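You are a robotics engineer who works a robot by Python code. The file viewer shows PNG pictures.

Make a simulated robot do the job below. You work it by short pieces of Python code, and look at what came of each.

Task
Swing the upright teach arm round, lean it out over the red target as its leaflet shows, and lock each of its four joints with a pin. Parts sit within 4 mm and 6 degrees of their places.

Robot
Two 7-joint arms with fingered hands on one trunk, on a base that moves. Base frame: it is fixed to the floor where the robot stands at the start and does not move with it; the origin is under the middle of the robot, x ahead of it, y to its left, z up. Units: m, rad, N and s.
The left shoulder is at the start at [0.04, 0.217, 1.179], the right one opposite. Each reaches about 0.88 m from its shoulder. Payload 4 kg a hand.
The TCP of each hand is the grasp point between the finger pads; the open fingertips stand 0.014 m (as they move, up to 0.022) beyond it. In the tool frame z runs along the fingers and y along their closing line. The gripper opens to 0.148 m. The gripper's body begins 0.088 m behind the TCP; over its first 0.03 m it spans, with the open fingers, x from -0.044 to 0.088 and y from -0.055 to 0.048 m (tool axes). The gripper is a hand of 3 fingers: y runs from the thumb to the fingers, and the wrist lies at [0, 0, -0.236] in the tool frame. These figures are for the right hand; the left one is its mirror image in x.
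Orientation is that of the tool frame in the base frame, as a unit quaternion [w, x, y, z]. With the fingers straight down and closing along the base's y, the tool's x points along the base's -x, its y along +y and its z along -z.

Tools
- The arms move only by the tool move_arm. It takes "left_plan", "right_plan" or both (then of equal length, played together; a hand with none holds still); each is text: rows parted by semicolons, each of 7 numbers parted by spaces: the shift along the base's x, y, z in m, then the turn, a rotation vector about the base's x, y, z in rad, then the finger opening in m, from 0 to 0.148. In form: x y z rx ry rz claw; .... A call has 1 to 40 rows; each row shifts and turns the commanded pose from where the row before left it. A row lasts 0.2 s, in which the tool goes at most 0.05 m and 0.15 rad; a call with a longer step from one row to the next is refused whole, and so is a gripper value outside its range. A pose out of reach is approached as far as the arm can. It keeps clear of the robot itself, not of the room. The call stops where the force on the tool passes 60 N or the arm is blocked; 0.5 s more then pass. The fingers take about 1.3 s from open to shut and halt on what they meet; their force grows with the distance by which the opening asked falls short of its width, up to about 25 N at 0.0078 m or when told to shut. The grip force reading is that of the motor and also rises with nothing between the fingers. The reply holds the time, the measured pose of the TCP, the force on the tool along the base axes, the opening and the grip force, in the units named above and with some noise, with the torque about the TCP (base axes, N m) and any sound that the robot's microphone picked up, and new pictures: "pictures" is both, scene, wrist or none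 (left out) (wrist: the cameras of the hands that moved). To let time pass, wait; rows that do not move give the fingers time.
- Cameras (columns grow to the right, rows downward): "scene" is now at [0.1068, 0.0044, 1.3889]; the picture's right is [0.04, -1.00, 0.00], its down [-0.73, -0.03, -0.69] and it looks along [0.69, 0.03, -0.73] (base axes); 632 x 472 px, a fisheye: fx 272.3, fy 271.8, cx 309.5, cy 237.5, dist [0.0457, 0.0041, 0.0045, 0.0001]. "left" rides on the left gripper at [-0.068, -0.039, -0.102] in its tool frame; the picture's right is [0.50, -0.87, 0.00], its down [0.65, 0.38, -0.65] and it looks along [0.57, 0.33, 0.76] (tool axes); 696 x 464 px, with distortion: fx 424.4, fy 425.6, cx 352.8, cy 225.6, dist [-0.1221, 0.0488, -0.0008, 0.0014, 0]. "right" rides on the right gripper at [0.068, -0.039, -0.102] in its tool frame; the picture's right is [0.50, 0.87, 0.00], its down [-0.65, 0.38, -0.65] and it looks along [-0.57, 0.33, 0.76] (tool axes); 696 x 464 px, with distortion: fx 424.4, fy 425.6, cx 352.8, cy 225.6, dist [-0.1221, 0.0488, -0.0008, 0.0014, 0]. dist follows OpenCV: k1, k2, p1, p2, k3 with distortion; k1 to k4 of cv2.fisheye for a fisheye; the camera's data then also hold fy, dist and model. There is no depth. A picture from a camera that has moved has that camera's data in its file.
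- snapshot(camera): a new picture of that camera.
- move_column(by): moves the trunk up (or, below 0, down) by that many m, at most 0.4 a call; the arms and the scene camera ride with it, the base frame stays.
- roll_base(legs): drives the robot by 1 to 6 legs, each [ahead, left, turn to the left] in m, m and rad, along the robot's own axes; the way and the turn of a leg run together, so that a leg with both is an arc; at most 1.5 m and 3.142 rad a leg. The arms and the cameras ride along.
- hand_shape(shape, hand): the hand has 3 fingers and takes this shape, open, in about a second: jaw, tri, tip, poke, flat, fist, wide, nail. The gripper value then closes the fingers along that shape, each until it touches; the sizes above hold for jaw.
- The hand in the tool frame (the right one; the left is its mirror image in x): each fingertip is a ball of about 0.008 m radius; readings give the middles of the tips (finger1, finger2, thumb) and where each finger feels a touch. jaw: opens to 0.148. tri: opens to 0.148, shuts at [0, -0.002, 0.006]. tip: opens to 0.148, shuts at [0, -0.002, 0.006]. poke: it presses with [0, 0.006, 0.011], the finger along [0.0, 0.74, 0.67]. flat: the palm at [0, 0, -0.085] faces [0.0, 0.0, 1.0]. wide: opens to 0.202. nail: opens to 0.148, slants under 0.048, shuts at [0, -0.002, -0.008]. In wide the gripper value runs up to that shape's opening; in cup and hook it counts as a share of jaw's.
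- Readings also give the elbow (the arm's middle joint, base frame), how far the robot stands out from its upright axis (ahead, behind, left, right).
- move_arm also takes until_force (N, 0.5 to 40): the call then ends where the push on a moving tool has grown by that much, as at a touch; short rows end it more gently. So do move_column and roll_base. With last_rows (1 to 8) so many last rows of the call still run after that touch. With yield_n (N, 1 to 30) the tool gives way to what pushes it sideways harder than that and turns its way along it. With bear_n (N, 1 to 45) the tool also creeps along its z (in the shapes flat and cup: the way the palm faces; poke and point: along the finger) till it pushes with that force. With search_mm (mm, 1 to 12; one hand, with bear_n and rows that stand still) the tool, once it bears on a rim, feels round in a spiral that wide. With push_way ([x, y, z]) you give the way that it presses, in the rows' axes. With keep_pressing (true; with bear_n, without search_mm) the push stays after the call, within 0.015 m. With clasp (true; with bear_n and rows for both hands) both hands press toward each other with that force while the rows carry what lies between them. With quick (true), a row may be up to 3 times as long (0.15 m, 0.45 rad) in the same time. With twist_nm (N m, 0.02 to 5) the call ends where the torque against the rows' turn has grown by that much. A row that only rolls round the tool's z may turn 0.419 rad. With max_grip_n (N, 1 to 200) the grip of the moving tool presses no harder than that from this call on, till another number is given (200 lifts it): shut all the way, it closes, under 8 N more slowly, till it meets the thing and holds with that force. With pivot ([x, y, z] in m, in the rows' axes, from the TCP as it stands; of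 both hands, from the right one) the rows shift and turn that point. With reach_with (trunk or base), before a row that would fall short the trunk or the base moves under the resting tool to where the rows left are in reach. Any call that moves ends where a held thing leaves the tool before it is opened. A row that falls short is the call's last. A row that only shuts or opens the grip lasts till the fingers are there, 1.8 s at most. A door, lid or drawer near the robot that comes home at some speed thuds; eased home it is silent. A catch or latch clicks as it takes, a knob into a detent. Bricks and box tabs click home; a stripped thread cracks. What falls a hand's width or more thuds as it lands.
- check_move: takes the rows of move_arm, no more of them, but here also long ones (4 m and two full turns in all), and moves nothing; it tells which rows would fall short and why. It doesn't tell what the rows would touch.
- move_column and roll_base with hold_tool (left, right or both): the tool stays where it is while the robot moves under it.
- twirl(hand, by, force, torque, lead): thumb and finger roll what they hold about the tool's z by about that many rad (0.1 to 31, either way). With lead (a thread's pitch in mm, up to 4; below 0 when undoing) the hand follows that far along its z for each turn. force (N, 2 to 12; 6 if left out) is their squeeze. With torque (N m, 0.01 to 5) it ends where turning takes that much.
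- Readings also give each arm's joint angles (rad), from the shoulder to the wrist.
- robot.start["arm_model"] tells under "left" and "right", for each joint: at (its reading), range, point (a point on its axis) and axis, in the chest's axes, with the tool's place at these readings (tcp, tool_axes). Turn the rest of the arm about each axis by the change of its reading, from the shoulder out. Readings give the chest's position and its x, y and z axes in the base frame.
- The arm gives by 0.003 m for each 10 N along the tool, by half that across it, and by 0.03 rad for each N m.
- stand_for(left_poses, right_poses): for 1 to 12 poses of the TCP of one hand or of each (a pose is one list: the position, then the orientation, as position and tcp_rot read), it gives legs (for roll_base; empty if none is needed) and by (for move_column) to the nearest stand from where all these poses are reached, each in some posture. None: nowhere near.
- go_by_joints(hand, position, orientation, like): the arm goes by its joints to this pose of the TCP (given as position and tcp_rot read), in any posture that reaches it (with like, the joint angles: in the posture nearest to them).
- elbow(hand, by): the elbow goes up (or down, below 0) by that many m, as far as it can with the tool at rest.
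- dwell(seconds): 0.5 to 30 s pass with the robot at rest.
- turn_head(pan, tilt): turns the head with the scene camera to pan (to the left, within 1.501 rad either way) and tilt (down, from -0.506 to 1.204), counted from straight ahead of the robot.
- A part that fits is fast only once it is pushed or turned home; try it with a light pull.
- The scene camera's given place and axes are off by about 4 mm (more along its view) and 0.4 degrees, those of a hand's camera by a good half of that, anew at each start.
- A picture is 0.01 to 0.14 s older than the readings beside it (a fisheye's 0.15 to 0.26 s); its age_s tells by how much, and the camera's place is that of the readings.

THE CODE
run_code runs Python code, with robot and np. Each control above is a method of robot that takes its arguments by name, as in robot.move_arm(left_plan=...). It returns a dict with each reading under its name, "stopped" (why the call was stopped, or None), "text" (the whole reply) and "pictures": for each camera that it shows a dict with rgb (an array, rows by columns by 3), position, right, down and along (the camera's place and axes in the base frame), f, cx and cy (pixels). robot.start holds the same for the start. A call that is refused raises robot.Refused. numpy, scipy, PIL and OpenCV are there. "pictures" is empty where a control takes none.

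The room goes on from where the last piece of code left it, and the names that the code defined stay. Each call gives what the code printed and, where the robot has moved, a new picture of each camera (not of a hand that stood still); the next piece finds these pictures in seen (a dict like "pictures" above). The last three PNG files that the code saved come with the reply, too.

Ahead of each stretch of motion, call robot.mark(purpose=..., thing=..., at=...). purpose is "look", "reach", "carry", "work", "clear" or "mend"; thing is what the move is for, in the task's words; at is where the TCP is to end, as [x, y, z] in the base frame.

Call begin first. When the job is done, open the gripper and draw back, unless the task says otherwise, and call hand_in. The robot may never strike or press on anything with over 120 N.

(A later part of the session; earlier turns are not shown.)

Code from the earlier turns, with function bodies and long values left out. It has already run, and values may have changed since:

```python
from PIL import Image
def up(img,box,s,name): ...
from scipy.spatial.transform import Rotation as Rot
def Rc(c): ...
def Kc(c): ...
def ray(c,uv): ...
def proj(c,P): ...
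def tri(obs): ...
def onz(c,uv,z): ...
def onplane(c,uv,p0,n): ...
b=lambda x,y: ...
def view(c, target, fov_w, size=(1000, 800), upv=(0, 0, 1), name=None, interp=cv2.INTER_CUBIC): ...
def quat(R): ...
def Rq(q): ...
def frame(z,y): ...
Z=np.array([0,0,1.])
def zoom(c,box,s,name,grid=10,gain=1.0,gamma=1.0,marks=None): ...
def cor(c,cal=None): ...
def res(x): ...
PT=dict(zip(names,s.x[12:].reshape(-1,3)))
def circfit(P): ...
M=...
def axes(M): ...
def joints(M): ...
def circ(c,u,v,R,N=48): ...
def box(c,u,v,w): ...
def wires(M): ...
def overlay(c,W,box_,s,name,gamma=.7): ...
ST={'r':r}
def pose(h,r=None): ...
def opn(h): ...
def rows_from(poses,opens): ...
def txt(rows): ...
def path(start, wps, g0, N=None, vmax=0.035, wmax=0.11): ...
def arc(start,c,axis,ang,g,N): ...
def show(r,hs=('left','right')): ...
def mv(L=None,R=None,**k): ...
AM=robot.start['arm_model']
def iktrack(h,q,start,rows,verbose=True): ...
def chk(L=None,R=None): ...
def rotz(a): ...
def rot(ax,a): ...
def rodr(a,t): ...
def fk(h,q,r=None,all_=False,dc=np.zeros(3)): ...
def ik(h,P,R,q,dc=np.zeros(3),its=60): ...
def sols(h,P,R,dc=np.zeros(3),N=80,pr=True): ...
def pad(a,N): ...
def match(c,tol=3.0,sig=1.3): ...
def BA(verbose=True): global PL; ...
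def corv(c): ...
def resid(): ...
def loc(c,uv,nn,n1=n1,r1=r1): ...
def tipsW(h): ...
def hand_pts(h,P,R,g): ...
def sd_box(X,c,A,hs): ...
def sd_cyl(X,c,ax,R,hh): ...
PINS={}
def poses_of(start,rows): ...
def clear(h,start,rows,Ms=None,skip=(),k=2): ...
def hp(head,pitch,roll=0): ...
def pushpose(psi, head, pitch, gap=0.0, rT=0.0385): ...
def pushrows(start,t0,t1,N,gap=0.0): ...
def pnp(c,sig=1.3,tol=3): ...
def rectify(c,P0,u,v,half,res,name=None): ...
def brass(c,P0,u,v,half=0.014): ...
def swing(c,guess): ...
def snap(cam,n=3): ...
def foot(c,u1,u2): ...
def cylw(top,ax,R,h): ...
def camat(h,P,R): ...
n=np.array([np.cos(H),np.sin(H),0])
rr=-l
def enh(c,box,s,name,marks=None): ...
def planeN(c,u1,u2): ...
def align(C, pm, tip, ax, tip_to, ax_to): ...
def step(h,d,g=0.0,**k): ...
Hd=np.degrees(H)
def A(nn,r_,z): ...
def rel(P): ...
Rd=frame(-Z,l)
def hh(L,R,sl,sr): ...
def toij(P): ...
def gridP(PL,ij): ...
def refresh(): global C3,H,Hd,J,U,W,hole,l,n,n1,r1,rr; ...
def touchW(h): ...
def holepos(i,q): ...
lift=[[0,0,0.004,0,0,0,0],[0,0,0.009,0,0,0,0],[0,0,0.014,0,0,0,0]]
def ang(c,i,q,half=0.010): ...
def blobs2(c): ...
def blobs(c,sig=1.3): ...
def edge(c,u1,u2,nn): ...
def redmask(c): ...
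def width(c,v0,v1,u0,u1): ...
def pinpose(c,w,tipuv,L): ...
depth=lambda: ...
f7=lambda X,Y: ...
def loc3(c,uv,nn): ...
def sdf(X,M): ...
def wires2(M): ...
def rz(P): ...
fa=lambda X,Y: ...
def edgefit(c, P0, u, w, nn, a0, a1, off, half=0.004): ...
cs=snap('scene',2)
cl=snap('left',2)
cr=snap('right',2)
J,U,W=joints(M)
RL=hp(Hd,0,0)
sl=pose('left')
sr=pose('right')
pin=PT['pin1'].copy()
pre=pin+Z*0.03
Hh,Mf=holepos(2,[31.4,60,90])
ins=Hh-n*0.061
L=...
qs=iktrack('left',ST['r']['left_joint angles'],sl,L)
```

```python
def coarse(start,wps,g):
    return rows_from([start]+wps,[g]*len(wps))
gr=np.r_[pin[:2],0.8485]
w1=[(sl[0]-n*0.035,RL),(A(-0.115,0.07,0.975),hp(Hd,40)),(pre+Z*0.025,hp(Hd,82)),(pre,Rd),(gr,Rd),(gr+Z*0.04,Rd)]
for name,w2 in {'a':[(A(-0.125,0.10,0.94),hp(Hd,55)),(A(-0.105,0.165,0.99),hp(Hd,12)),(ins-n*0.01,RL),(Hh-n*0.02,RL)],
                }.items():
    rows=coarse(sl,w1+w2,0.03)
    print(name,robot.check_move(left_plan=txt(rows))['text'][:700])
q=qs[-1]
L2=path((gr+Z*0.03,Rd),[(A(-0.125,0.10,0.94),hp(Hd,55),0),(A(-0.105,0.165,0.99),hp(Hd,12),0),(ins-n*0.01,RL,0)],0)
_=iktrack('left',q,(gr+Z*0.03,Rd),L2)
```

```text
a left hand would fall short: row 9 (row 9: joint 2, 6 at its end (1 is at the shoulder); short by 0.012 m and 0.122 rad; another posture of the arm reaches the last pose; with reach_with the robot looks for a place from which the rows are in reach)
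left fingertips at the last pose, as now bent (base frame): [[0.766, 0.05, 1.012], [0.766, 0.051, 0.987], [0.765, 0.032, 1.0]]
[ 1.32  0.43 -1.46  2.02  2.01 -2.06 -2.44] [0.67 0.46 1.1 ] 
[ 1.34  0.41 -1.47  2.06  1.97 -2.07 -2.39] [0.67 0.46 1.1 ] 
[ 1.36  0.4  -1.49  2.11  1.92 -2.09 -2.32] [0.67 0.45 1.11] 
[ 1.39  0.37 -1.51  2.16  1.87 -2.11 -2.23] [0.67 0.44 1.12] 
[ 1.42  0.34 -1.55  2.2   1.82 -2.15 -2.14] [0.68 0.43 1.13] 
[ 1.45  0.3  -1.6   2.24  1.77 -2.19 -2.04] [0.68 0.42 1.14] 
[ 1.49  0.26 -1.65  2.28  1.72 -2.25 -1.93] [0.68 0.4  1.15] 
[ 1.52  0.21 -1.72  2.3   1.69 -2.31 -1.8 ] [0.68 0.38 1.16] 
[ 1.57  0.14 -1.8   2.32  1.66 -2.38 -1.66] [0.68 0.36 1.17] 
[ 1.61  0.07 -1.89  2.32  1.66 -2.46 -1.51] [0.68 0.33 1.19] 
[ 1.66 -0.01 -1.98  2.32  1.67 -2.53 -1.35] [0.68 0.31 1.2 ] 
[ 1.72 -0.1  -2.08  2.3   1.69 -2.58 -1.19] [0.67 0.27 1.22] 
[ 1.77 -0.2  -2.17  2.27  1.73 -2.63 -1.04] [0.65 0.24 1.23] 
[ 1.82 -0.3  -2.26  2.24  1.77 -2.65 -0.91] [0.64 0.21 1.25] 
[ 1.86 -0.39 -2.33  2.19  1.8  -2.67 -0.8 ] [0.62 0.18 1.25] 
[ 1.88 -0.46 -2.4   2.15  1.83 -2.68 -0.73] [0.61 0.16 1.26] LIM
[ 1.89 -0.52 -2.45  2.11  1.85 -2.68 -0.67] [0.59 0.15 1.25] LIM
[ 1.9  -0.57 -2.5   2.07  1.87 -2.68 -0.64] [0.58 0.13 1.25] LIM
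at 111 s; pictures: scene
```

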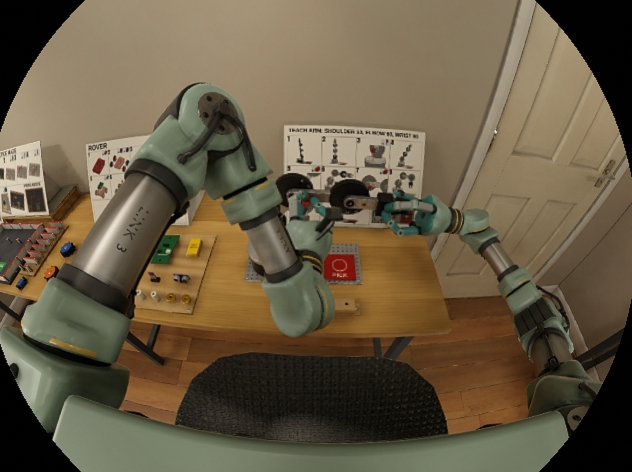

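```python
Jw=J[2].copy()
# end of pivot arc
Q=Rot.from_rotvec(n*np.radians(90)).as_matrix()
pe=Jw+Q@(sr[0]-Jw);print('end tcp',rel(pe), 'check sign', rel(Jw+Q@(rr*0.074)))
print(np.round(np.array(AM['right']['range']),2).T)
print('pivot end');_=sols('right',pe,hp(Hd+90,-5),N=100)
for yaw in (0,45,90):
    print('pick yaw',yaw);_=sols('right',pre,hp(Hd+yaw,90),N=100)
print('ins');_=sols('right',ins,RL,N=120)
```

```text
end tcp [-0.0224  0.1777  0.9513] check sign [0.     0.1837 0.9558]
[[-1.15 -0.4  -2.57  0.03 -2.86 -2.86 -3.  ]
 [ 2.97  2.57  2.57  2.51  2.86  2.86  3.  ]]
pivot end
   [ 0.59  0.12  0.07  1.22  2.44 -2.05 -2.19] [ 0.49 -0.12  0.89] 0.43
   [ 0.75  0.53 -0.78  1.22  2.9  -1.39 -2.79] [ 0.48 -0.25  0.95] -0.04
   [ 0.99  0.65 -1.33  1.22 -2.93 -1.25  3.13] [ 0.51 -0.28  1.01] -0.13
   [ 1.3   0.63 -1.96  1.22 -2.35 -1.31  2.79] [ 0.54 -0.28  1.08] 0.22
   [ 0.59  0.08  0.14  1.22 -2.18  2.13 -0.47] [ 0.49 -0.11  0.89] 0.49
   [ 0.75  0.54 -0.8   1.22 -1.01  1.38 -0.45] [ 0.48 -0.25  0.96] 0.94
   [ 1.03  0.66 -1.41  1.22 -0.4   1.24 -0.75] [ 0.51 -0.28  1.02] 1.06
   [ 1.34  0.62 -2.03  1.22  0.12  1.33 -1.13] [ 0.55 -0.28  1.09] 0.53
pick yaw 0
   [ 1.   -0.04 -1.06  1.69  2.47 -3.06  1.33] [ 0.59 -0.05  0.99] -0.2
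   [ 1.22  0.04 -1.33  1.69  2.08 -2.31  0.83] [ 0.61 -0.08  1.06] 0.44
   [ 1.41  0.07 -1.56  1.69  2.04 -1.94  0.67] [ 0.63 -0.09  1.12] 0.47
   [ 1.64  0.03 -1.86  1.69  2.06 -1.53  0.51] [ 0.63 -0.08  1.2 ] 0.43
   [ 1.   -0.04 -1.06  1.69  2.57  3.12  1.43] [ 0.59 -0.05  0.99] -0.26
   [ 1.21  0.04 -1.33  1.69 -2.76  2.31  2.27] [ 0.61 -0.08  1.06] 0.1
   [ 1.49  0.06 -1.67  1.69 -2.22  1.79  2.64] [ 0.63 -0.09  1.15] 0.36
   [ 1.72  0.01 -1.95  1.69 -1.86  1.4   2.8 ] [ 0.63 -0.07  1.22] 0.2
pick yaw 45
   [ 1.02 -0.04 -1.08  1.69  2.37 -2.94  0.44] [ 0.59 -0.05  1.  ] -0.07
   [ 1.23  0.04 -1.34  1.69  2.08 -2.28  0.03] [ 0.61 -0.08  1.06] 0.45
   [ 1.42  0.07 -1.58  1.69  2.04 -1.91 -0.12] [ 0.63 -0.09  1.12] 0.47
   [ 1.63  0.04 -1.84  1.69  2.05 -1.55 -0.26] [ 0.63 -0.08  1.19] 0.44
   [ 1.   -0.04 -1.06  1.69  2.62  3.08  0.69] [ 0.59 -0.05  0.99] -0.21
   [ 1.21  0.04 -1.32  1.69 -2.77  2.33  1.48] [ 0.61 -0.08  1.06] 0.09
   [ 1.45  0.07 -1.62  1.69 -2.28  1.85  1.82] [ 0.63 -0.09  1.13] 0.47
   [ 1.67  0.02 -1.89  1.69 -1.93  1.48  1.99] [ 0.63 -0.07  1.21] 0.43
pick yaw 90
   [ 1.01 -0.04 -1.06  1.69  2.44 -3.02 -0.27] [ 0.59 -0.05  1.  ] -0.16
   [ 1.32  0.06 -1.46  1.69  2.05 -2.1  -0.83] [ 0.62 -0.09  1.09] 0.46
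   [ 1.51  0.06 -1.69  1.69  2.04 -1.76 -0.97] [ 0.63 -0.09  1.15] 0.46
   [ 1.84 -0.05 -2.11  1.69  2.14 -1.19 -1.22] [ 0.63 -0.05  1.26] 0.35
   [ 1.03 -0.03 -1.09  1.69  2.88  2.85  0.15] [ 0.59 -0.05  1.  ] -0.02
   [ 1.27  0.05 -1.4   1.69 -2.63  2.19  0.8 ] [ 0.62 -0.08  1.08] 0.24
   [ 1.47  0.06 -1.64  1.69 -2.26  1.83  1.05] [ 0.63 -0.09  1.14] 0.47
   [ 1.67  0.03 -1.89  1.69 -1.94  1.49  1.2 ] [ 0.63 -0.08  1.2 ] 0.43
   [ 1.91 -0.1  -2.19  1.69 -1.53  1.07  1.27] [ 0.62 -0.03  1.28] 0.3
ins
   [ 0.01 -0.05 -0.6   2.37 -0.44 -1.13 -0.82] [ 0.3  -0.02  0.81] 0.14
   [ 0.52  0.36 -1.21  2.37 -0.23 -1.9   0.08] [ 0.44 -0.18  0.88] 0.14
   [ 0.82  0.42 -1.54  2.37  0.07 -2.29  0.55] [ 0.51 -0.2   0.94] 0.14
   [ 1.07  0.4  -1.81  2.37  0.48 -2.68  1.08] [ 0.56 -0.2   1.  ] 0.14
   [ 0.03 -0.02 -0.63  2.37  2.06  1.16  1.74] [ 0.31 -0.03  0.81] 0.14
   [ 0.55  0.37 -1.24  2.37  1.68  1.94  2.  ] [ 0.45 -0.18  0.88] 0.14
   [ 0.94  0.42 -1.67  2.37  1.47  2.47  2.01] [ 0.53 -0.2   0.97] 0.14
   [ 1.19  0.36 -1.95  2.37  1.1   3.04  1.75] [ 0.58 -0.19  1.04] -0.18
at 111 s; pictures: none, as the robot has not moved
```

```python
Mf=dict(M);Mf['q']=np.radians([31.4,60,90])
P_a=gr+Z*0.05
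qa,_=ik('left',P_a,Rd,qs[-1]);print(np.round(qa,2))
P_b=Hh-n*0.085
so=sols('left',P_b,RL,N=200,pr=False)
for s in so:
    if s[0]<0: print(np.round(s[2],2),np.round(s[3],2),round(s[4],2))
```

```text
[ 1.36  0.44 -1.45  1.99  2.1  -2.06 -2.47]
[ 0.12 -0.2  -0.99  2.09 -0.78 -1.39  2.7 ] [0.37 0.27 0.83] 0.2
[ 0.11 -0.22 -0.98  2.09 -0.79 -1.36  2.68] [0.36 0.27 0.83] 0.19
[ 0.17 -0.17 -1.03  2.09 -0.73 -1.47  2.76] [0.38 0.28 0.83] 0.23
[ 0.07 -0.24 -0.95  2.09 -0.82 -1.3   2.63] [0.35 0.26 0.83] 0.16
[ 0.06 -0.25 -0.94  2.09 -0.83 -1.27  2.62] [0.34 0.26 0.83] 0.15
[ 0.21 -0.15 -1.06  2.09 -0.7  -1.53  2.8 ] [0.4  0.29 0.83] 0.2
[ 0.05 -0.26 -0.93  2.09 -0.84 -1.26  2.61] [0.34 0.26 0.83] 0.15
[ 0.03 -0.27 -0.92  2.09 -0.85 -1.23  2.59] [0.33 0.26 0.83] 0.14
[ 0.24 -0.14 -1.09  2.09 -0.67 -1.59  2.85] [0.41 0.29 0.83] 0.15
[ 0.26 -0.13 -1.11  2.09 -0.65 -1.61  2.87] [0.41 0.29 0.84] 0.14
[ 0.26 -0.13 -1.11  2.09 -0.65 -1.62  2.87] [0.41 0.29 0.84] 0.13
[ 0.26 -0.13 -1.11  2.09 -0.65 -1.62  2.87] [0.42 0.3  0.84] 0.13
[ 0.   -0.29 -0.89  2.09 -0.88 -1.17  2.54] [0.32 0.25 0.84] 0.11
[-0.   -0.29 -0.89  2.09 -0.88 -1.17  2.54] [0.32 0.25 0.84] 0.11
[ 0.28 -0.12 -1.12  2.09 -0.63 -1.65  2.89] [0.42 0.3  0.84] 0.11
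[ 0.29 -0.11 -1.13  2.09 -0.62 -1.67  2.91] [0.43 0.3  0.84] 0.09
[ 0.31 -0.1  -1.15  2.09 -0.6  -1.7   2.94] [0.43 0.3  0.84] 0.07
[-0.04 -0.33 -0.86  2.09 -0.91 -1.1   2.49] [0.31 0.24 0.84] 0.07
[ 0.32 -0.1  -1.16  2.09 -0.59 -1.71  2.95] [0.44 0.3  0.84] 0.05
[ 0.32 -0.1  -1.16  2.09 -0.58 -1.72  2.95] [0.44 0.3  0.84] 0.05
[-0.06 -0.34 -0.84  2.09 -0.92 -1.07  2.47] [0.3  0.24 0.84] 0.06
[ 0.34 -0.09 -1.18  2.09 -0.56 -1.75  2.97] [0.44 0.3  0.84] 0.03
[-0.08 -0.36 -0.82  2.09 -0.94 -1.02  2.44] [0.29 0.23 0.84] 0.04
[ 0.37 -0.08 -1.2   2.09 -0.53 -1.8   3.02] [0.45 0.31 0.85] -0.02
[-0.1  -0.37 -0.81  2.09 -0.94 -1.    2.42] [0.29 0.23 0.85] 0.03
[ 0.38 -0.07 -1.21  2.09 -0.52 -1.81  3.03] [0.46 0.31 0.85] -0.03
[ 0.42 -0.06 -1.25  2.09 -0.47 -1.88  3.09] [0.47 0.31 0.85] -0.08
[ 0.42 -0.06 -1.25  2.09 -0.47 -1.88  3.09] [0.47 0.31 0.85] -0.09
[ 0.42 -0.06 -1.25  2.09 -0.47 -1.88  3.09] [0.47 0.31 0.85] -0.09
[ 0.43 -0.06 -1.25  2.09 -0.46 -1.89  3.1 ] [0.47 0.31 0.85] -0.1
[ 0.45 -0.05 -1.27  2.09 -0.43 -1.93  3.13] [0.48 0.31 0.86] -0.13
[ 0.47 -0.04 -1.29  2.09 -0.41 -1.96 -3.13] [0.48 0.31 0.86] -0.12
[ 0.47 -0.04 -1.29  2.09 -0.4  -1.97 -3.12] [0.49 0.31 0.86] -0.11
[ 0.49 -0.04 -1.31  2.09 -0.38 -2.   -3.09] [0.49 0.32 0.86] -0.09
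[ 0.52 -0.03 -1.33  2.09 -0.33 -2.05 -3.04] [0.5  0.32 0.87] -0.04
[ 0.53 -0.03 -1.34  2.09 -0.32 -2.06 -3.03] [0.5  0.32 0.87] -0.02
[ 0.55 -0.02 -1.36  2.09 -0.29 -2.09 -3.  ] [0.51 0.32 0.87] 0.01
[ 0.55 -0.02 -1.36  2.09 -0.29 -2.1  -2.99] [0.51 0.32 0.87] 0.01
[ 0.59 -0.02 -1.39  2.09 -0.24 -2.15 -2.94] [0.52 0.32 0.88] 0.06
[ 0.59 -0.02 -1.4   2.09 -0.23 -2.16 -2.93] [0.52 0.32 0.88] 0.07
[ 0.62 -0.01 -1.42  2.09 -0.19 -2.21 -2.88] [0.53 0.32 0.88] 0.12
[ 0.64 -0.01 -1.44  2.09 -0.16 -2.24 -2.84] [0.53 0.32 0.89] 0.16
[ 0.64 -0.01 -1.44  2.09 -0.15 -2.24 -2.84] [0.53 0.32 0.89] 0.16
[ 0.71 -0.   -1.5   2.09 -0.02 -2.38 -2.69] [0.55 0.32 0.9 ] 0.31
[ 0.72 -0.   -1.51  2.09 -0.01 -2.39 -2.68] [0.56 0.32 0.91] 0.32
[ 0.75  0.   -1.54  2.09  0.06 -2.45 -2.61] [0.56 0.32 0.91] 0.39
[ 0.78  0.   -1.56  2.09  0.12 -2.5  -2.55] [0.57 0.32 0.92] 0.36
[ 0.79  0.   -1.57  2.09  0.14 -2.52 -2.53] [0.57 0.32 0.92] 0.34
[ 0.8   0.   -1.58  2.09  0.18 -2.55 -2.48] [0.58 0.32 0.93] 0.31
[ 0.82  0.   -1.6   2.09  0.22 -2.59 -2.45] [0.58 0.32 0.93] 0.28
[ 0.86 -0.   -1.64  2.09  0.34 -2.69 -2.31] [0.59 0.32 0.94] 0.17
[ 0.87 -0.   -1.64  2.09  0.37 -2.71 -2.29] [0.59 0.32 0.94] 0.15
[ 0.89 -0.   -1.66  2.09  0.43 -2.76 -2.22] [0.6  0.32 0.95] 0.1
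[ 0.89 -0.   -1.66  2.09  0.44 -2.77 -2.21] [0.6  0.32 0.95] 0.09
[ 0.92 -0.01 -1.69  2.09  0.55 -2.86 -2.1 ] [0.6  0.31 0.96] -0.0
[ 0.93 -0.01 -1.7   2.09  0.6  -2.9  -2.05] [0.6  0.31 0.96] -0.04
[ 0.95 -0.01 -1.71  2.09  0.69 -2.98 -1.95] [0.61 0.31 0.96] -0.12
[ 0.95 -0.01 -1.72  2.09  0.73 -3.02 -1.91] [0.61 0.31 0.96] -0.16
[ 0.96 -0.01 -1.72  2.09  0.82 -3.1  -1.82] [0.61 0.31 0.97] -0.24
[ 0.96 -0.01 -1.72  2.09  0.84 -3.12 -1.8 ] [0.61 0.31 0.97] -0.26
at 111 s; pictures: none, as the robot has not moved
```

```python
qb,_=ik('left',P_b,RL,[0.75,0,-1.54,2.09,0.06,-2.45,-2.61]);print(np.round(qb,2))
PINS_bak=dict(PINS)
Rend=hp(Hd+90,-5)
def jsim(qa,qb,other=None):
    for t in np.linspace(0,1,13):
        q=qa+(qb-qa)*t;P,R,pp,ax=fk('left',q,all_=True)
        X,rad=hand_pts('left',P,R,0.013);X=np.r_[X,[P+R[:,2]*0.035]];rad=np.r_[rad,0.004]
        o=sdf(X,Mf);d=sorted(((v-rad).min(),a) for a,v in o.items() if a!='pin1')
        s=''
        if other is not None:
            Y,b_=hand_pts('right',*other);s='hh %.0f'%(1000*(np.linalg.norm(X[:,None]-Y[None],axis=2)-rad[:,None]-b_[None]).min())
        print('%.2f'%t,np.round(rel(P),3),np.round([R[:,2]@n,R[:,2]@rr,R[2,2]],2),'elb',np.round(pp[3],2),'wr',np.round(pp[5],2),','.join('%s %.0f'%(a,1000*v) for v,a in d[:2]),s)
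jsim(qa,qb,(pe,Rend,0.035))
```

```text
[ 0.75  0.   -1.54  2.09  0.06 -2.45 -2.61]
0.00 [-0.143  0.048  0.899] [-0.  0. -1.] elb [0.67 0.47 1.11] wr [0.67 0.19 1.13] P2 23,rack 28 hh 67
0.08 [-0.122  0.058  0.882] [ 0.13 -0.02 -0.99] elb [0.67 0.45 1.09] wr [0.66 0.17 1.12] rack 14,P2 26 hh 50
0.17 [-0.103  0.07   0.87 ] [ 0.27 -0.02 -0.96] elb [0.66 0.44 1.07] wr [0.65 0.16 1.1 ] table 21,rack 25 hh 34
0.25 [-0.087  0.085  0.864] [ 0.39 -0.02 -0.92] elb [0.66 0.43 1.06] wr [0.63 0.15 1.08] table 17,block 28 hh 22
0.33 [-0.073  0.101  0.863] [ 0.51 -0.   -0.86] elb [0.65 0.42 1.04] wr [0.62 0.14 1.07] table 18,block 29 hh 18
0.42 [-0.063  0.118  0.867] [ 0.63  0.02 -0.78] elb [0.65 0.4  1.02] wr [0.6  0.13 1.05] table 25,rack 33 hh 19
0.50 [-0.057  0.134  0.877] [ 0.72  0.04 -0.69] elb [0.64 0.39 1.  ] wr [0.58 0.12 1.04] claw 31,block 35 hh 24
0.58 [-0.055  0.15   0.89 ] [ 0.81  0.06 -0.59] elb [0.63 0.38 0.99] wr [0.56 0.11 1.03] claw 18,block 23 hh 17
0.67 [-0.057  0.164  0.907] [ 0.88  0.08 -0.47] elb [0.62 0.37 0.97] wr [0.54 0.1  1.02] claw 2,block 16 hh 2
0.75 [-0.063  0.175  0.928] [ 0.93  0.08 -0.36] elb [0.61 0.36 0.95] wr [0.52 0.09 1.01] claw 7,block 16 hh -1
0.83 [-0.073  0.182  0.951] [ 0.97  0.07 -0.23] elb [0.59 0.34 0.94] wr [0.5  0.09 1.01] block 7,claw 15 hh 7
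0.92 [-0.087  0.185  0.975] [ 0.99  0.04 -0.11] elb [0.58 0.33 0.93] wr [0.48 0.08 1.  ] block 20,link3 29 hh 3
1.00 [-0.105  0.183  1.   ] [1. 0. 0.] elb [0.56 0.32 0.91] wr [0.46 0.07 1.  ] block 45,link3 46 hh 21
at 111 s; pictures: none, as the robot has not moved
```

```python
lim=np.array(AM['left']['range'])
def tryp(wps,q0=qa,st=(P_a,Rd),pr=False):
    Lx=path(st,[(p,R,0.013) for p,R in wps],0.013)
    Qs=np.array(iktrack('left',q0,st,Lx,verbose=pr))
    mg=np.minimum(Qs-lim[:,0],lim[:,1]-Qs)
    return Lx,Qs,mg
for hd in (0,-30,-55):
  for pt in (50,25):
    for rl in (-30,0,30):
      for rle in (0,):
        Lx,Qs,mg=tryp([(A(-0.125,0.13,0.96),hp(Hd+hd,pt,rl)),(P_b,hp(Hd,0,rle))])
        print(hd,pt,rl,rle,len(Lx),np.round(Qs[-1],2),'min',np.round(mg.min(),2),np.round(fk('left',Qs[-1],all_=True)[2][3],2))
```

```text
0 50 -30 0 21 [ 1.94 -0.64 -2.52  2.09  1.9  -2.62 -0.6 ] min -0.24 [0.56 0.11 1.26]
0 50 0 0 18 [ 1.95 -0.64 -2.52  2.09  1.9  -2.62 -0.6 ] min -0.24 [0.56 0.11 1.26]
0 50 30 0 21 [ 1.94 -0.63 -2.51  2.09  1.92 -2.64 -0.59] min -0.23 [0.56 0.12 1.26]
0 25 -30 0 21 [ 1.89 -0.59 -2.48  2.09  2.01 -2.81 -0.51] min -0.18 [0.58 0.13 1.25]
0 25 0 0 18 [ 1.92 -0.62 -2.5   2.09  1.94 -2.69 -0.57] min -0.22 [0.57 0.12 1.25]
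0 25 30 0 21 [ 1.95 -0.65 -2.52  2.09  1.9  -2.6  -0.61] min -0.25 [0.56 0.11 1.26]
-30 50 -30 0 19 [ 1.89 -0.59 -2.48  2.09  2.   -2.8  -0.51] min -0.19 [0.58 0.13 1.25]
-30 50 0 0 21 [ 0.95 -0.01 -1.72  2.09  0.75 -3.04 -1.89] min -0.18 [0.61 0.31 0.96]
-30 50 30 0 27 [ 0.83  0.   -1.61  2.09  0.25 -2.62 -2.41] min -0.2 [0.58 0.32 0.93]
-30 25 -30 0 21 [ 0.84 -0.   -1.62  2.09  0.28 -2.64 -2.38] min 0.0 [0.59 0.32 0.93]
-30 25 0 0 21 [ 0.8   0.   -1.58  2.09  0.16 -2.54 -2.5 ] min 0.0 [0.57 0.32 0.92]
-30 25 30 0 27 [ 0.76  0.   -1.54  2.09  0.07 -2.46 -2.6 ] min -0.09 [0.56 0.32 0.91]
-55 50 -30 0 22 [ 0.87 -0.   -1.65  2.09  0.38 -2.72 -2.28] min 0.02 [0.59 0.32 0.94]
-55 50 0 0 27 [ 0.68 -0.   -1.47  2.09 -0.09 -2.31 -2.77] min -0.54 [0.54 0.32 0.9 ]
-55 50 30 0 35 [ 0.42 -0.06 -1.24  2.09 -0.47 -1.88 -3.2 ] min -1.07 [0.47 0.31 0.85]
-55 25 -30 0 25 [ 0.5  -0.04 -1.31  2.09 -0.37 -2.01 -3.08] min -0.36 [0.49 0.32 0.86]
-55 25 0 0 28 [ 0.35 -0.09 -1.19  2.09 -0.55 -1.77 -3.29] min -0.8 [0.45 0.31 0.84]
-55 25 30 0 34 [ 0.24 -0.14 -1.09  2.09 -0.67 -1.58 -3.44] min -1.16 [0.41 0.29 0.83]
at 111 s; pictures: none, as the robot has not moved
```

```python
T=np.array(touchW('right'));pv=(T[:2].mean(0)+T[2])/2;print('pivot',rel(pv))
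L=[[0,0,0,0,0,0,0.036]]+path(sl,[(sl[0]-n*0.03,RL,0.036),(A(-0.11,0.065,0.985),hp(Hd,38),0.036),(pre+Z*0.03,hp(Hd,80),0.036),(pre,Rd,0.036)],0.036)
N=len(L)-1;u=np.arange(N+1)/N;s_=(0.5*u+0.5*(3*u*u-2*u**3))*np.radians(89)
ps=[(sr[0]+(Rot.from_rotvec(n*t).as_matrix()-np.eye(3))@(pv-Jw),sr[1]) for t in s_]
R_=[[0,0,0,0,0,0,0]]+rows_from(ps,[0]*N)
Ms=[]
for t in np.r_[0,s_[1:]]:
    m=dict(M);m['q']=np.r_[M['q'][:2],t];Ms.append(m)
print(len(L),chk(L=L,R=R_));clear('left',sl,L,Ms)
Rm=[r[:6]+[0.035] for r in R_];clear('right',sr,Rm,Ms,skip=('block',),k=3);hh(L,Rm,sl,sr)
print(rel(ps[-1][0]))
_=iktrack('right',ST['r']['right_joint angles'],sr,R_,verbose=False);print(np.round(_[-1],2),np.round(fk('right',_[-1],all_=True)[2],2))
```

```text
pivot [-0.015   0.2582  1.0244]
20 every row is in reach
1:link2 7,P2 8 | 2:P2 12,link2 26 | 3:P2 22,link2 40 | 4:P2 29,link2 48 | 5:P2 35,link2 55 | 6:P2 41,link2 61 | 7:P2 48,link2 66 | 8:P2 55,link2 70 | 9:P2 63,link2 75 | 10:P2 72,link2 81 | 11:P2 81,P1 83 | 12:P1 84,pin1 86 | 13:pin1 78,P1 87 | 14:pin1 70,P2 77 | 15:pin1 62,P2 65 | 16:P2 53,pin1 55 | 17:P2 43,pin1 47 | 18:P2 34,pin1 38 | 19:pin1 29,P2 30 | 20:pin1 22,P2 31
1:link3 8,claw 8,disc2 21 | 2:link3 8,claw 8,disc2 21 | 3:link3 8,claw 8,disc2 21 | 4:link3 8,claw 8,disc2 21 | 5:link3 8,claw 8,disc2 21 | 6:link3 8,claw 8,disc2 21 | 7:link3 8,claw 9,disc2 21 | 8:link3 8,claw 9,disc2 21 | 9:link3 8,claw 9,disc2 21 | 10:link3 8,claw 8,disc2 21 | 11:claw 8,link3 8,disc2 21 | 12:claw 7,link3 8,disc2 21 | 13:claw 7,link3 8,disc2 22 | 14:claw 7,link3 8,disc2 22 | 15:claw 7,link3 8,disc2 22 | 16:claw 7,link3 8,disc2 22 | 17:claw 7,link3 8,disc2 22 | 18:claw 7,link3 8,disc2 22 | 19:claw 7,link3 8,disc2 22 | 20:claw 7,link3 8,disc2 22
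hand to hand [91, 98, 106, 114, 121, 127, 132, 137, 140, 141, 142, 142, 141, 140, 132, 118, 104, 90, 78, 70]
[-0.0224  0.1837  0.9545]
[ 0.72  0.52 -0.77  1.17 -0.95  1.44 -0.54] [[ 0.28  0.02  1.18]
 [ 0.27 -0.05  1.18]
 [ 0.32 -0.11  1.11]
 [ 0.48 -0.24  0.95]
 [ 0.57 -0.24  0.92]
 [ 0.75 -0.19  0.91]
 [ 0.76 -0.14  0.92]]
at 111 s; pictures: scene
```

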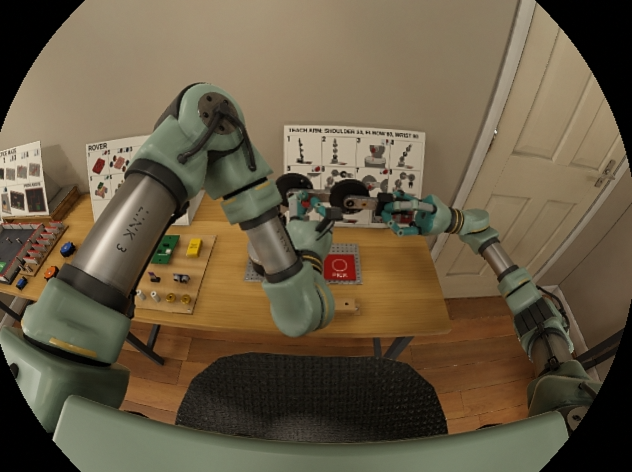

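```python
robot.mark(purpose='work',thing='wrist joint of the teach arm',at=[float(x) for x in ps[-1][0]])
r=mv(L=L,R=R_,max_grip_n=9,pictures='none')
CL=(pre.copy(),Rd.copy())
print(rel(pose('left')[0]),rel(pre),rel(pose('right')[0]));print([None if t is None else np.round(rel(t),4) for t in touchW('right')])
```

```text
t 118.0 stopped None
left p [0.6723, 0.1893, 0.883] q [-0.002, 0.051, 0.999, 0.0] F [0.5, -0.5, 0.1] T [0.0, 0.01, 0.02] open 0.0379 grip 0.0
   tips [[-0.0226, 0.013, 0.005], [0.0227, 0.0123, 0.0069], [-0.0001, -0.0259, 0.0058]] j [1.492, 0.44, -1.672, 2.005, 2.005, -1.784, -2.567] elb [0.6745, 0.4651, 1.1515]
right p [0.7811, 0.0382, 0.9537] q [0.576, -0.425, 0.475, 0.511] F [2.0, -1.5, 0.1] T [0.02, 0.03, -0.1] open 0.0338 grip 8.7
   tips [[0.009, 0.0131, 0.0007], [-0.0078, 0.0141, 0.0014], [0.0008, -0.0292, 0.0077]] j [0.716, 0.525, -0.766, 1.185, -0.949, 1.438, -0.546] elb [0.4788, -0.2381, 0.9486]
  > right_touch: [[0.0098, 0.0082, 0.001], [-0.0078, 0.008, 0.0008], [0.0, -0.0228, 0.0068]]
  > left joints allow a turn about the tool's z of: [0.524, -6.109]
  > right joints allow a turn about the tool's z of: [4.538, -2.443]
  > chest position: [0.2593, 0.1682, 1.1813]
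[-0.1454  0.0465  0.883 ] [-0.1425  0.048   0.8828] [-0.0211  0.1852  0.9537]
[array([-0.0292,  0.1823,  0.9442]), array([-0.0291,  0.1858,  0.9615]), array([0.0018, 0.1787, 0.9551])]
at 118 s; pictures: scene, right, left
```

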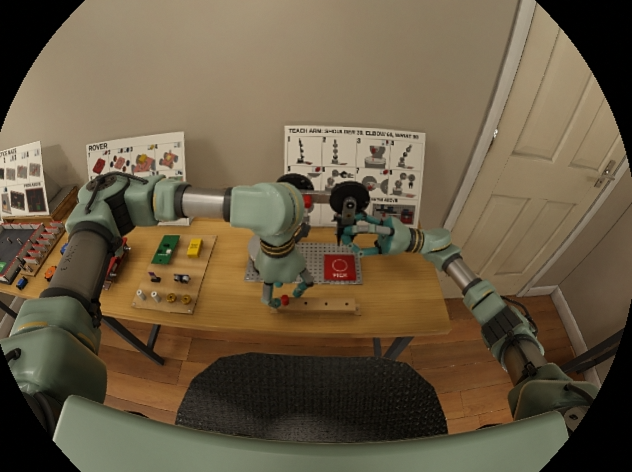

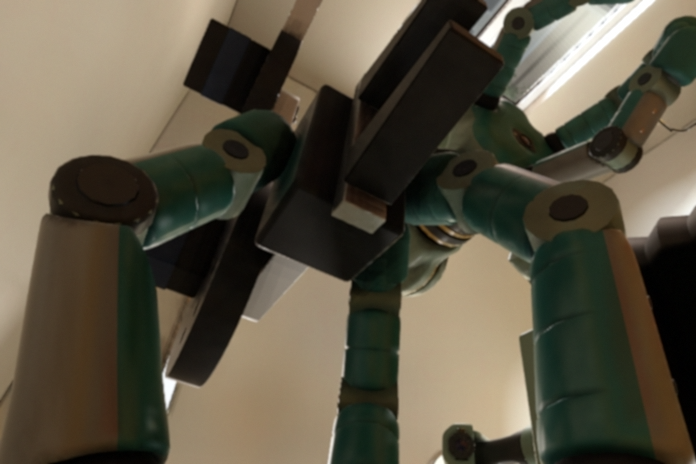

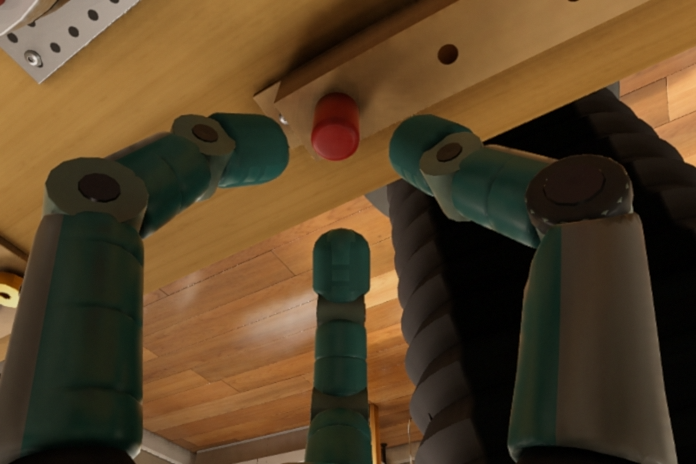

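```python
c=snap('left',4);cc=cor(c)
f_=zoom(c,(290,80,390,180),8,'a.png')
w=width(c,120,155,300,375);print(w)
print('pred top',proj(cc,PT['pin1']))
P=onplane(cc,(w[1],w[2]),PT['pin1']-Z*0.001,Z);print(P,rel(P),rel(PT['pin1']))
print('tcp',rel(pose('left')[0]), 'axis px',proj(cc,pose('left')[0]+pose('left')[1][:,2]*0.031))
overlay(c,cylw(PT['pin1'],-Z,0.0087,0.022),(290,80,390,180),8,'b.png')
```

```text
[ 48.6315 334.7039 138.5   ]
pred top [337.858  146.8438]
[0.6779 0.1867 0.8518] [-0.1395  0.0484  0.8518] [-0.1425  0.048   0.8528]
tcp [-0.1454  0.0465  0.883 ] axis px [338.5664 153.6696]
at 118 s; pictures: a.png, b.png
```

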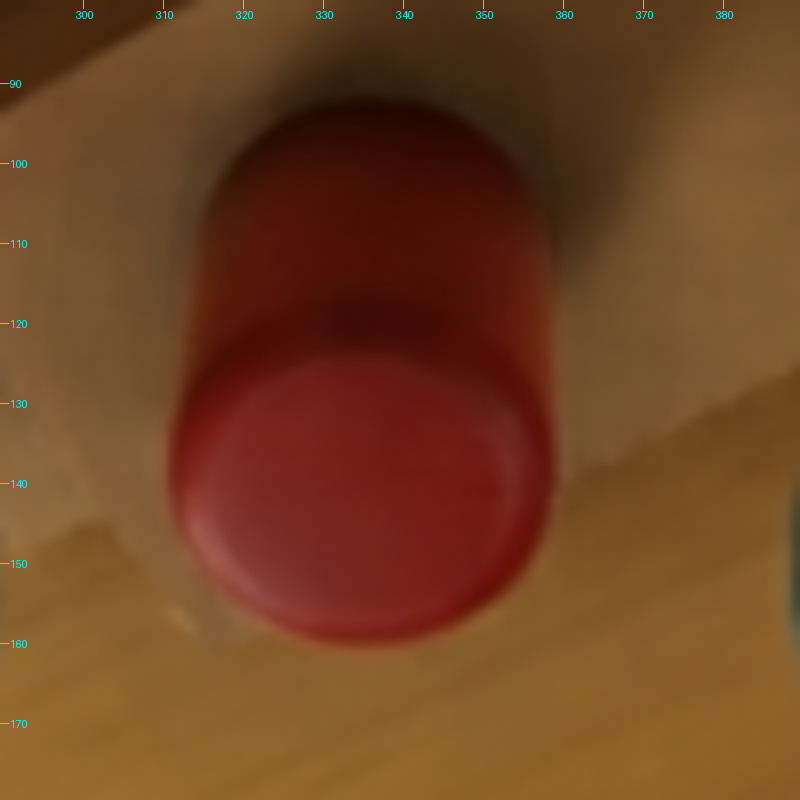

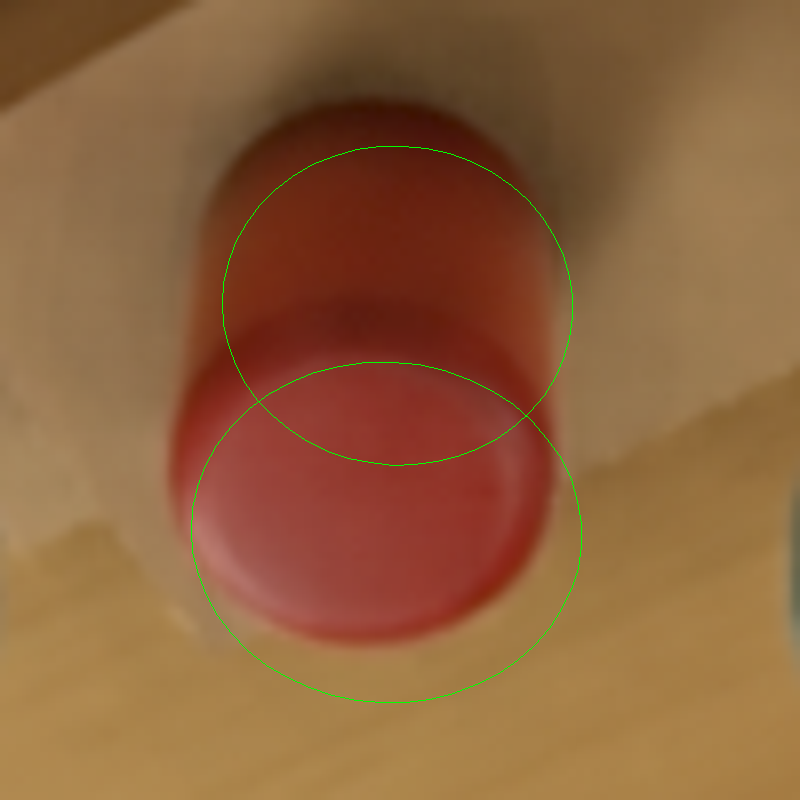

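```python
pm=pose('left')[0];tg=np.r_[(pm+n*0.0048+rr*0.0008)[:2],0.8485]
d=tg-pm;d[:2]*=0.85
robot.mark(purpose='reach',thing='last pin',at=[float(x) for x in tg])
L=path(CL,[(CL[0]+d*[0.8,0.8,0.45],Rd,0.036),(CL[0]+d,Rd,0.034)],0.036,N=4)
r=mv(L=L,pictures='none');CL=(CL[0]+d,Rd)
print(rel(pose('left')[0]),rel(tg))
c=snap('left',3);w=width(c,170,230,300,375);print(w);zoom(c,(250,110,430,270),5,'a.png')
```

```text
t 119.4 stopped None
left p [0.6769, 0.1882, 0.8493] q [-0.002, 0.051, 0.999, 0.0] F [0.2, -0.4, 0.0] T [0.04, 0.08, -0.02] open 0.0346 grip 0.0
   tips [[-0.022, 0.0126, 0.0061], [0.0219, 0.013, 0.0053], [0.0005, -0.0248, 0.0059]] j [1.393, 0.435, -1.663, 1.96, 1.913, -1.784, -2.597] elb [0.6687, 0.4656, 1.12]
  > right_touch: [[0.0086, 0.0078, 0.0012], [-0.0078, 0.0085, 0.0012], [0.0003, -0.0232, 0.0066]]
  > left joints allow a turn about the tool's z of: [0.524, -5.934]
  > chest position: [0.2588, 0.1692, 1.1825]
[-0.1407  0.0471  0.8493] [-0.1406  0.0473  0.8485]
[ 58.0072 337.1091 208.5   ]
at 119 s; pictures: scene, left, a.png
```

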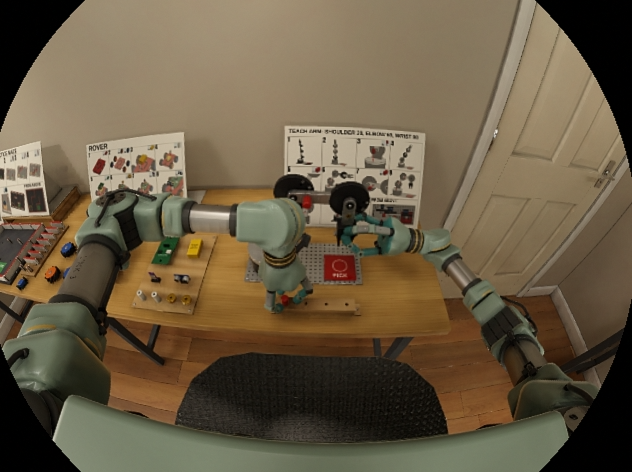

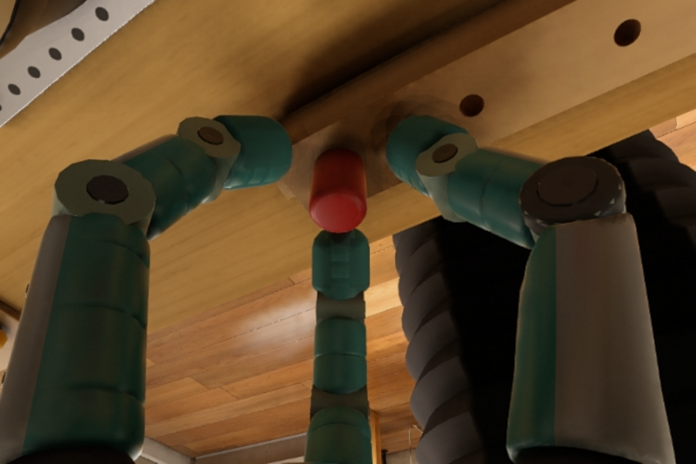

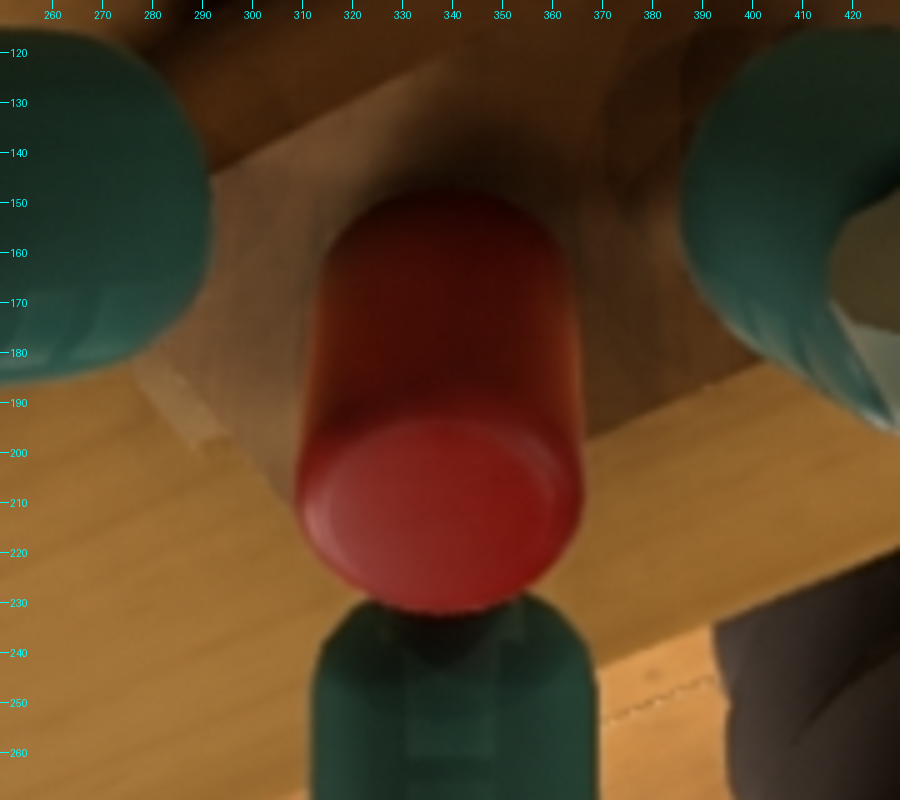

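```python
q0=np.array(ST['r']['left_joint angles']);sr=pose('right')
st0=(CL[0]+Z*0.027,Rd);q1=iktrack('left',q0,CL,lift,verbose=False)[-1]
Yr,br=hand_pts('right',sr[0],sr[1],0.035)
def evalp(x,N=None):
    wps=[(A(x[0],x[1],x[2]),hp(Hd+x[3],x[4],x[5]),0),(A(x[6],x[7],x[8]),hp(Hd+x[9],x[10],x[11]),0),(P_b,RL,0)]
    Lx=path(st0,wps,0,N=N)
    Qs=np.array(iktrack('left',q1,st0,Lx,verbose=False));mg=np.minimum(Qs-lim[:,0],lim[:,1]-Qs).min(1)
    cl_=[];h_=[]
    for P,R,g in poses_of(st0,Lx):
        X,rad=hand_pts('left',P,R,0.013);X=np.r_[X,[P+R[:,2]*0.033]];rad=np.r_[rad,0.004]
        o=sdf(X,Mf);cl_.append(min((v-rad).min() for a,v in o.items() if a not in('pin1','rack')))
        h_.append((np.linalg.norm(X[:,None]-Yr[None],axis=2)-rad[:,None]-br[None]).min())
    return Lx,Qs,mg,np.array(cl_),np.array(h_)
import time;t0=time.time()
rng=np.random.default_rng(1)
x0=np.array([-0.135,0.075,0.93,-25,55,0,-0.12,0.15,0.985,-30,15,0.])
sc=np.array([.012,.015,.015,10,10,12]*2)
def cost(x):
    Lx,Qs,mg,cl_,h_=evalp(x)
    rotl=sum(np.linalg.norm(r[3:6]) for r in Lx);ln=sum(np.linalg.norm(r[:3]) for r in Lx)
    return 8*max(0,0.2-mg.min())+4*max(0,0.3-mg[-1])+60*max(0,0.02-cl_.min())+60*max(0,0.02-h_.min())+0.5*rotl+3*ln
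best=(cost(x0),x0);print(best[0])
k=0
while time.time()-t0<50:
    x=best[1]+sc*rng.normal(size=12)*rng.choice([1,.5,.25])*(rng.random(12)<0.5);cc_=cost(x);k+=1
    if cc_<best[0]:best=(cc_,x)
print(k,best[0],np.round(best[1],3))
Lx,Qs,mg,cl_,h_=evalp(best[1]);print(len(Lx),np.round(mg,2),np.round(cl_*1000),np.round(h_*1000),np.round(Qs[-1],2))
print(chk(L=lift+Lx))
```

```text
3.3409085269043786
119 2.163779473388536 [ -0.112   0.078   0.92  -30.566  66.398 -17.473  -0.1     0.182   0.987 -34.845  17.208 -18.943]
23 [0.39 0.38 0.37 0.36 0.34 0.32 0.27 0.22 0.18 0.16 0.14 0.14 0.14 0.14 0.14 0.16 0.18 0.22 0.26 0.3  0.35 0.36 0.33] [28. 25. 25. 29. 35. 45. 57. 61. 55. 53. 50. 47. 45. 43. 42. 41. 41. 42. 42. 44. 45. 46. 47.] [68. 69. 72. 76. 82. 90. 92. 81. 64. 48. 39. 37. 28. 23. 20. 19. 19. 20. 21. 23. 25. 26. 28.] [ 0.79  0.   -1.59  2.08  0.16 -2.53 -2.49]
every row is in reach
at 119 s; pictures: scene
```

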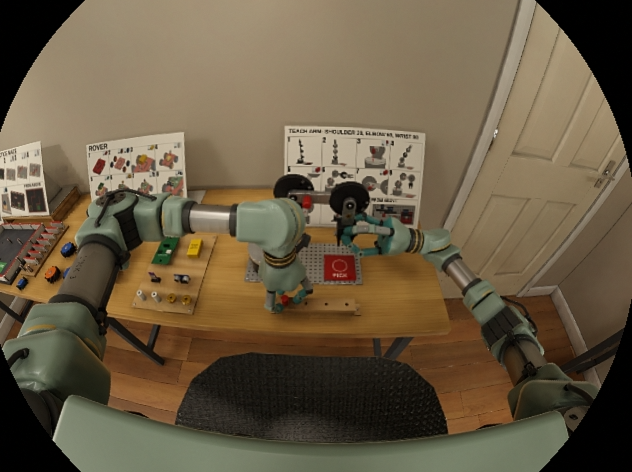

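```python
print(np.round([ (P+R[:,2]*0.035)[2] for P,R,g in poses_of(st0,Lx)][:8],3))
print(chk(L=lift+Lx+[list(n*0.025)+[0,0,0,0]]*3))
robot.mark(purpose='reach',thing='last pin',at=[float(x) for x in CL[0]])
r=mv(L=[[0,0,0,0,0,0,0]],max_grip_n=25,pictures='none')
ok=0.009<r['left_opening']<0.018 and np.linalg.norm(r['left_wrist_force'])<12
if ok:
    robot.mark(purpose='carry',thing='last pin to the wrist hole',at=[float(x) for x in P_b])
    r=mv(L=lift+Lx,pictures='none');CL=(P_b.copy(),RL.copy())
    print(rel(pose('left')[0]),rel(P_b))
```

```text
[0.846 0.852 0.859 0.868 0.876 0.886 0.895 0.907]
every row is in reach
t 121.0 stopped None
left p [0.6768, 0.1884, 0.8493] q [-0.002, 0.051, 0.999, 0.0] F [-0.9, 0.2, -0.1] T [-0.01, 0.0, 0.0] open 0.0149 grip 25.0
   tips [[-0.0124, 0.0062, 0.0051], [0.0131, 0.0066, 0.0049], [0.0, -0.013, 0.005]] j [1.393, 0.435, -1.663, 1.962, 1.913, -1.784, -2.597] elb [0.6702, 0.4655, 1.1187]
  > left_mean force: [-0.18, -0.15, 0.48]
  > left_touch: [[-0.0067, 0.0044, 0.0051], [0.0082, 0.0063, 0.0055], [0.0014, -0.0069, 0.0048]]
  > right_mean force: [1.19, -1.68, -0.07]
  > right_touch: [[0.0084, 0.008, 0.0011], [-0.0076, 0.0069, 0.0012], [0.0, -0.0228, 0.006]]
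  > left joints allow a turn about the tool's z of: [0.524, -5.934]
  > chest position: [0.2589, 0.1693, 1.1825]
t 126.8 stopped None
left p [0.6966, 0.051, 1.0003] q [0.706, 0.035, 0.707, -0.035] F [-1.1, 0.3, -0.2] T [0.04, -0.01, 0.0] open 0.0149 grip 24.9
   tips [[-0.0105, 0.0073, 0.0045], [0.0144, 0.0073, 0.0044], [-0.0004, -0.0125, 0.0037]] j [0.798, -0.007, -1.593, 2.1, 0.201, -2.602, -2.456] elb [0.5756, 0.3161, 0.9259]
  > left_touch: [[-0.0069, 0.0058, 0.0049], [0.009, 0.0057, 0.0047], [0.0011, -0.0066, 0.0044]]
  > right_touch: [[0.0079, 0.0084, 0.0014], [-0.0084, 0.0079, 0.0014], [0.0009, -0.022, 0.0064]]
  > left joints allow a turn about the tool's z of: [0.873, -1.92]
  > chest position: [0.2583, 0.1679, 1.1799]
[-0.1065  0.1814  1.0003] [-0.1045  0.183   0.9998]
at 127 s; pictures: scene, left
```

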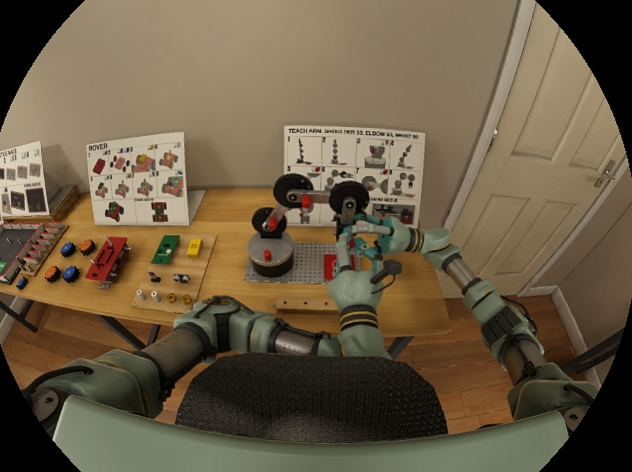

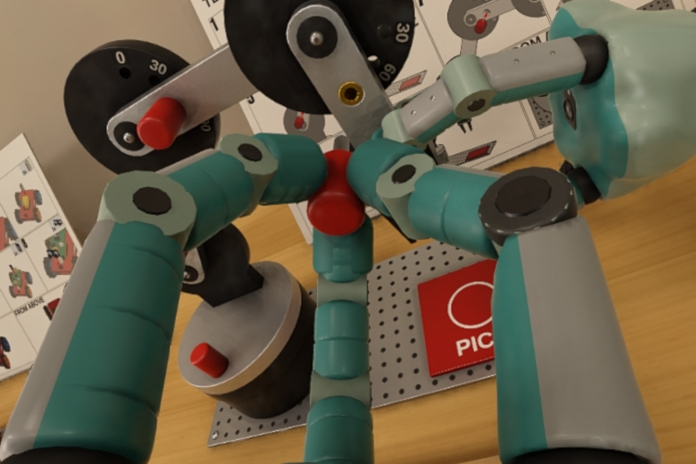

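```python
c0=snap('left',6);c=pnp(c0,0,5);cA=c;cA0=c0
Image.fromarray(c0['rgb']).resize((1392,928),Image.BICUBIC).save('full.png')
overlay(c,wires2(Mf),(220,0,440,170),5,'a.png')
zoom(c0,(280,10,420,130),8,'b.png',gamma=.6)
a_,Pb_=ang(c,2,[31.4,60,90])
print(rel(Hh))
```

```text
match 49 49 off [1.3207 2.1591]
dv [-1.42 -1.46 -1.05  1.44  0.51 -1.19] rms 0.08
joint 2 angle 87.02 radius 0.0331 ring 5.4 [-0.0195  0.1846  0.9967]
[-0.0195  0.183   0.9998]
at 127 s; pictures: full.png, a.png, b.png
```

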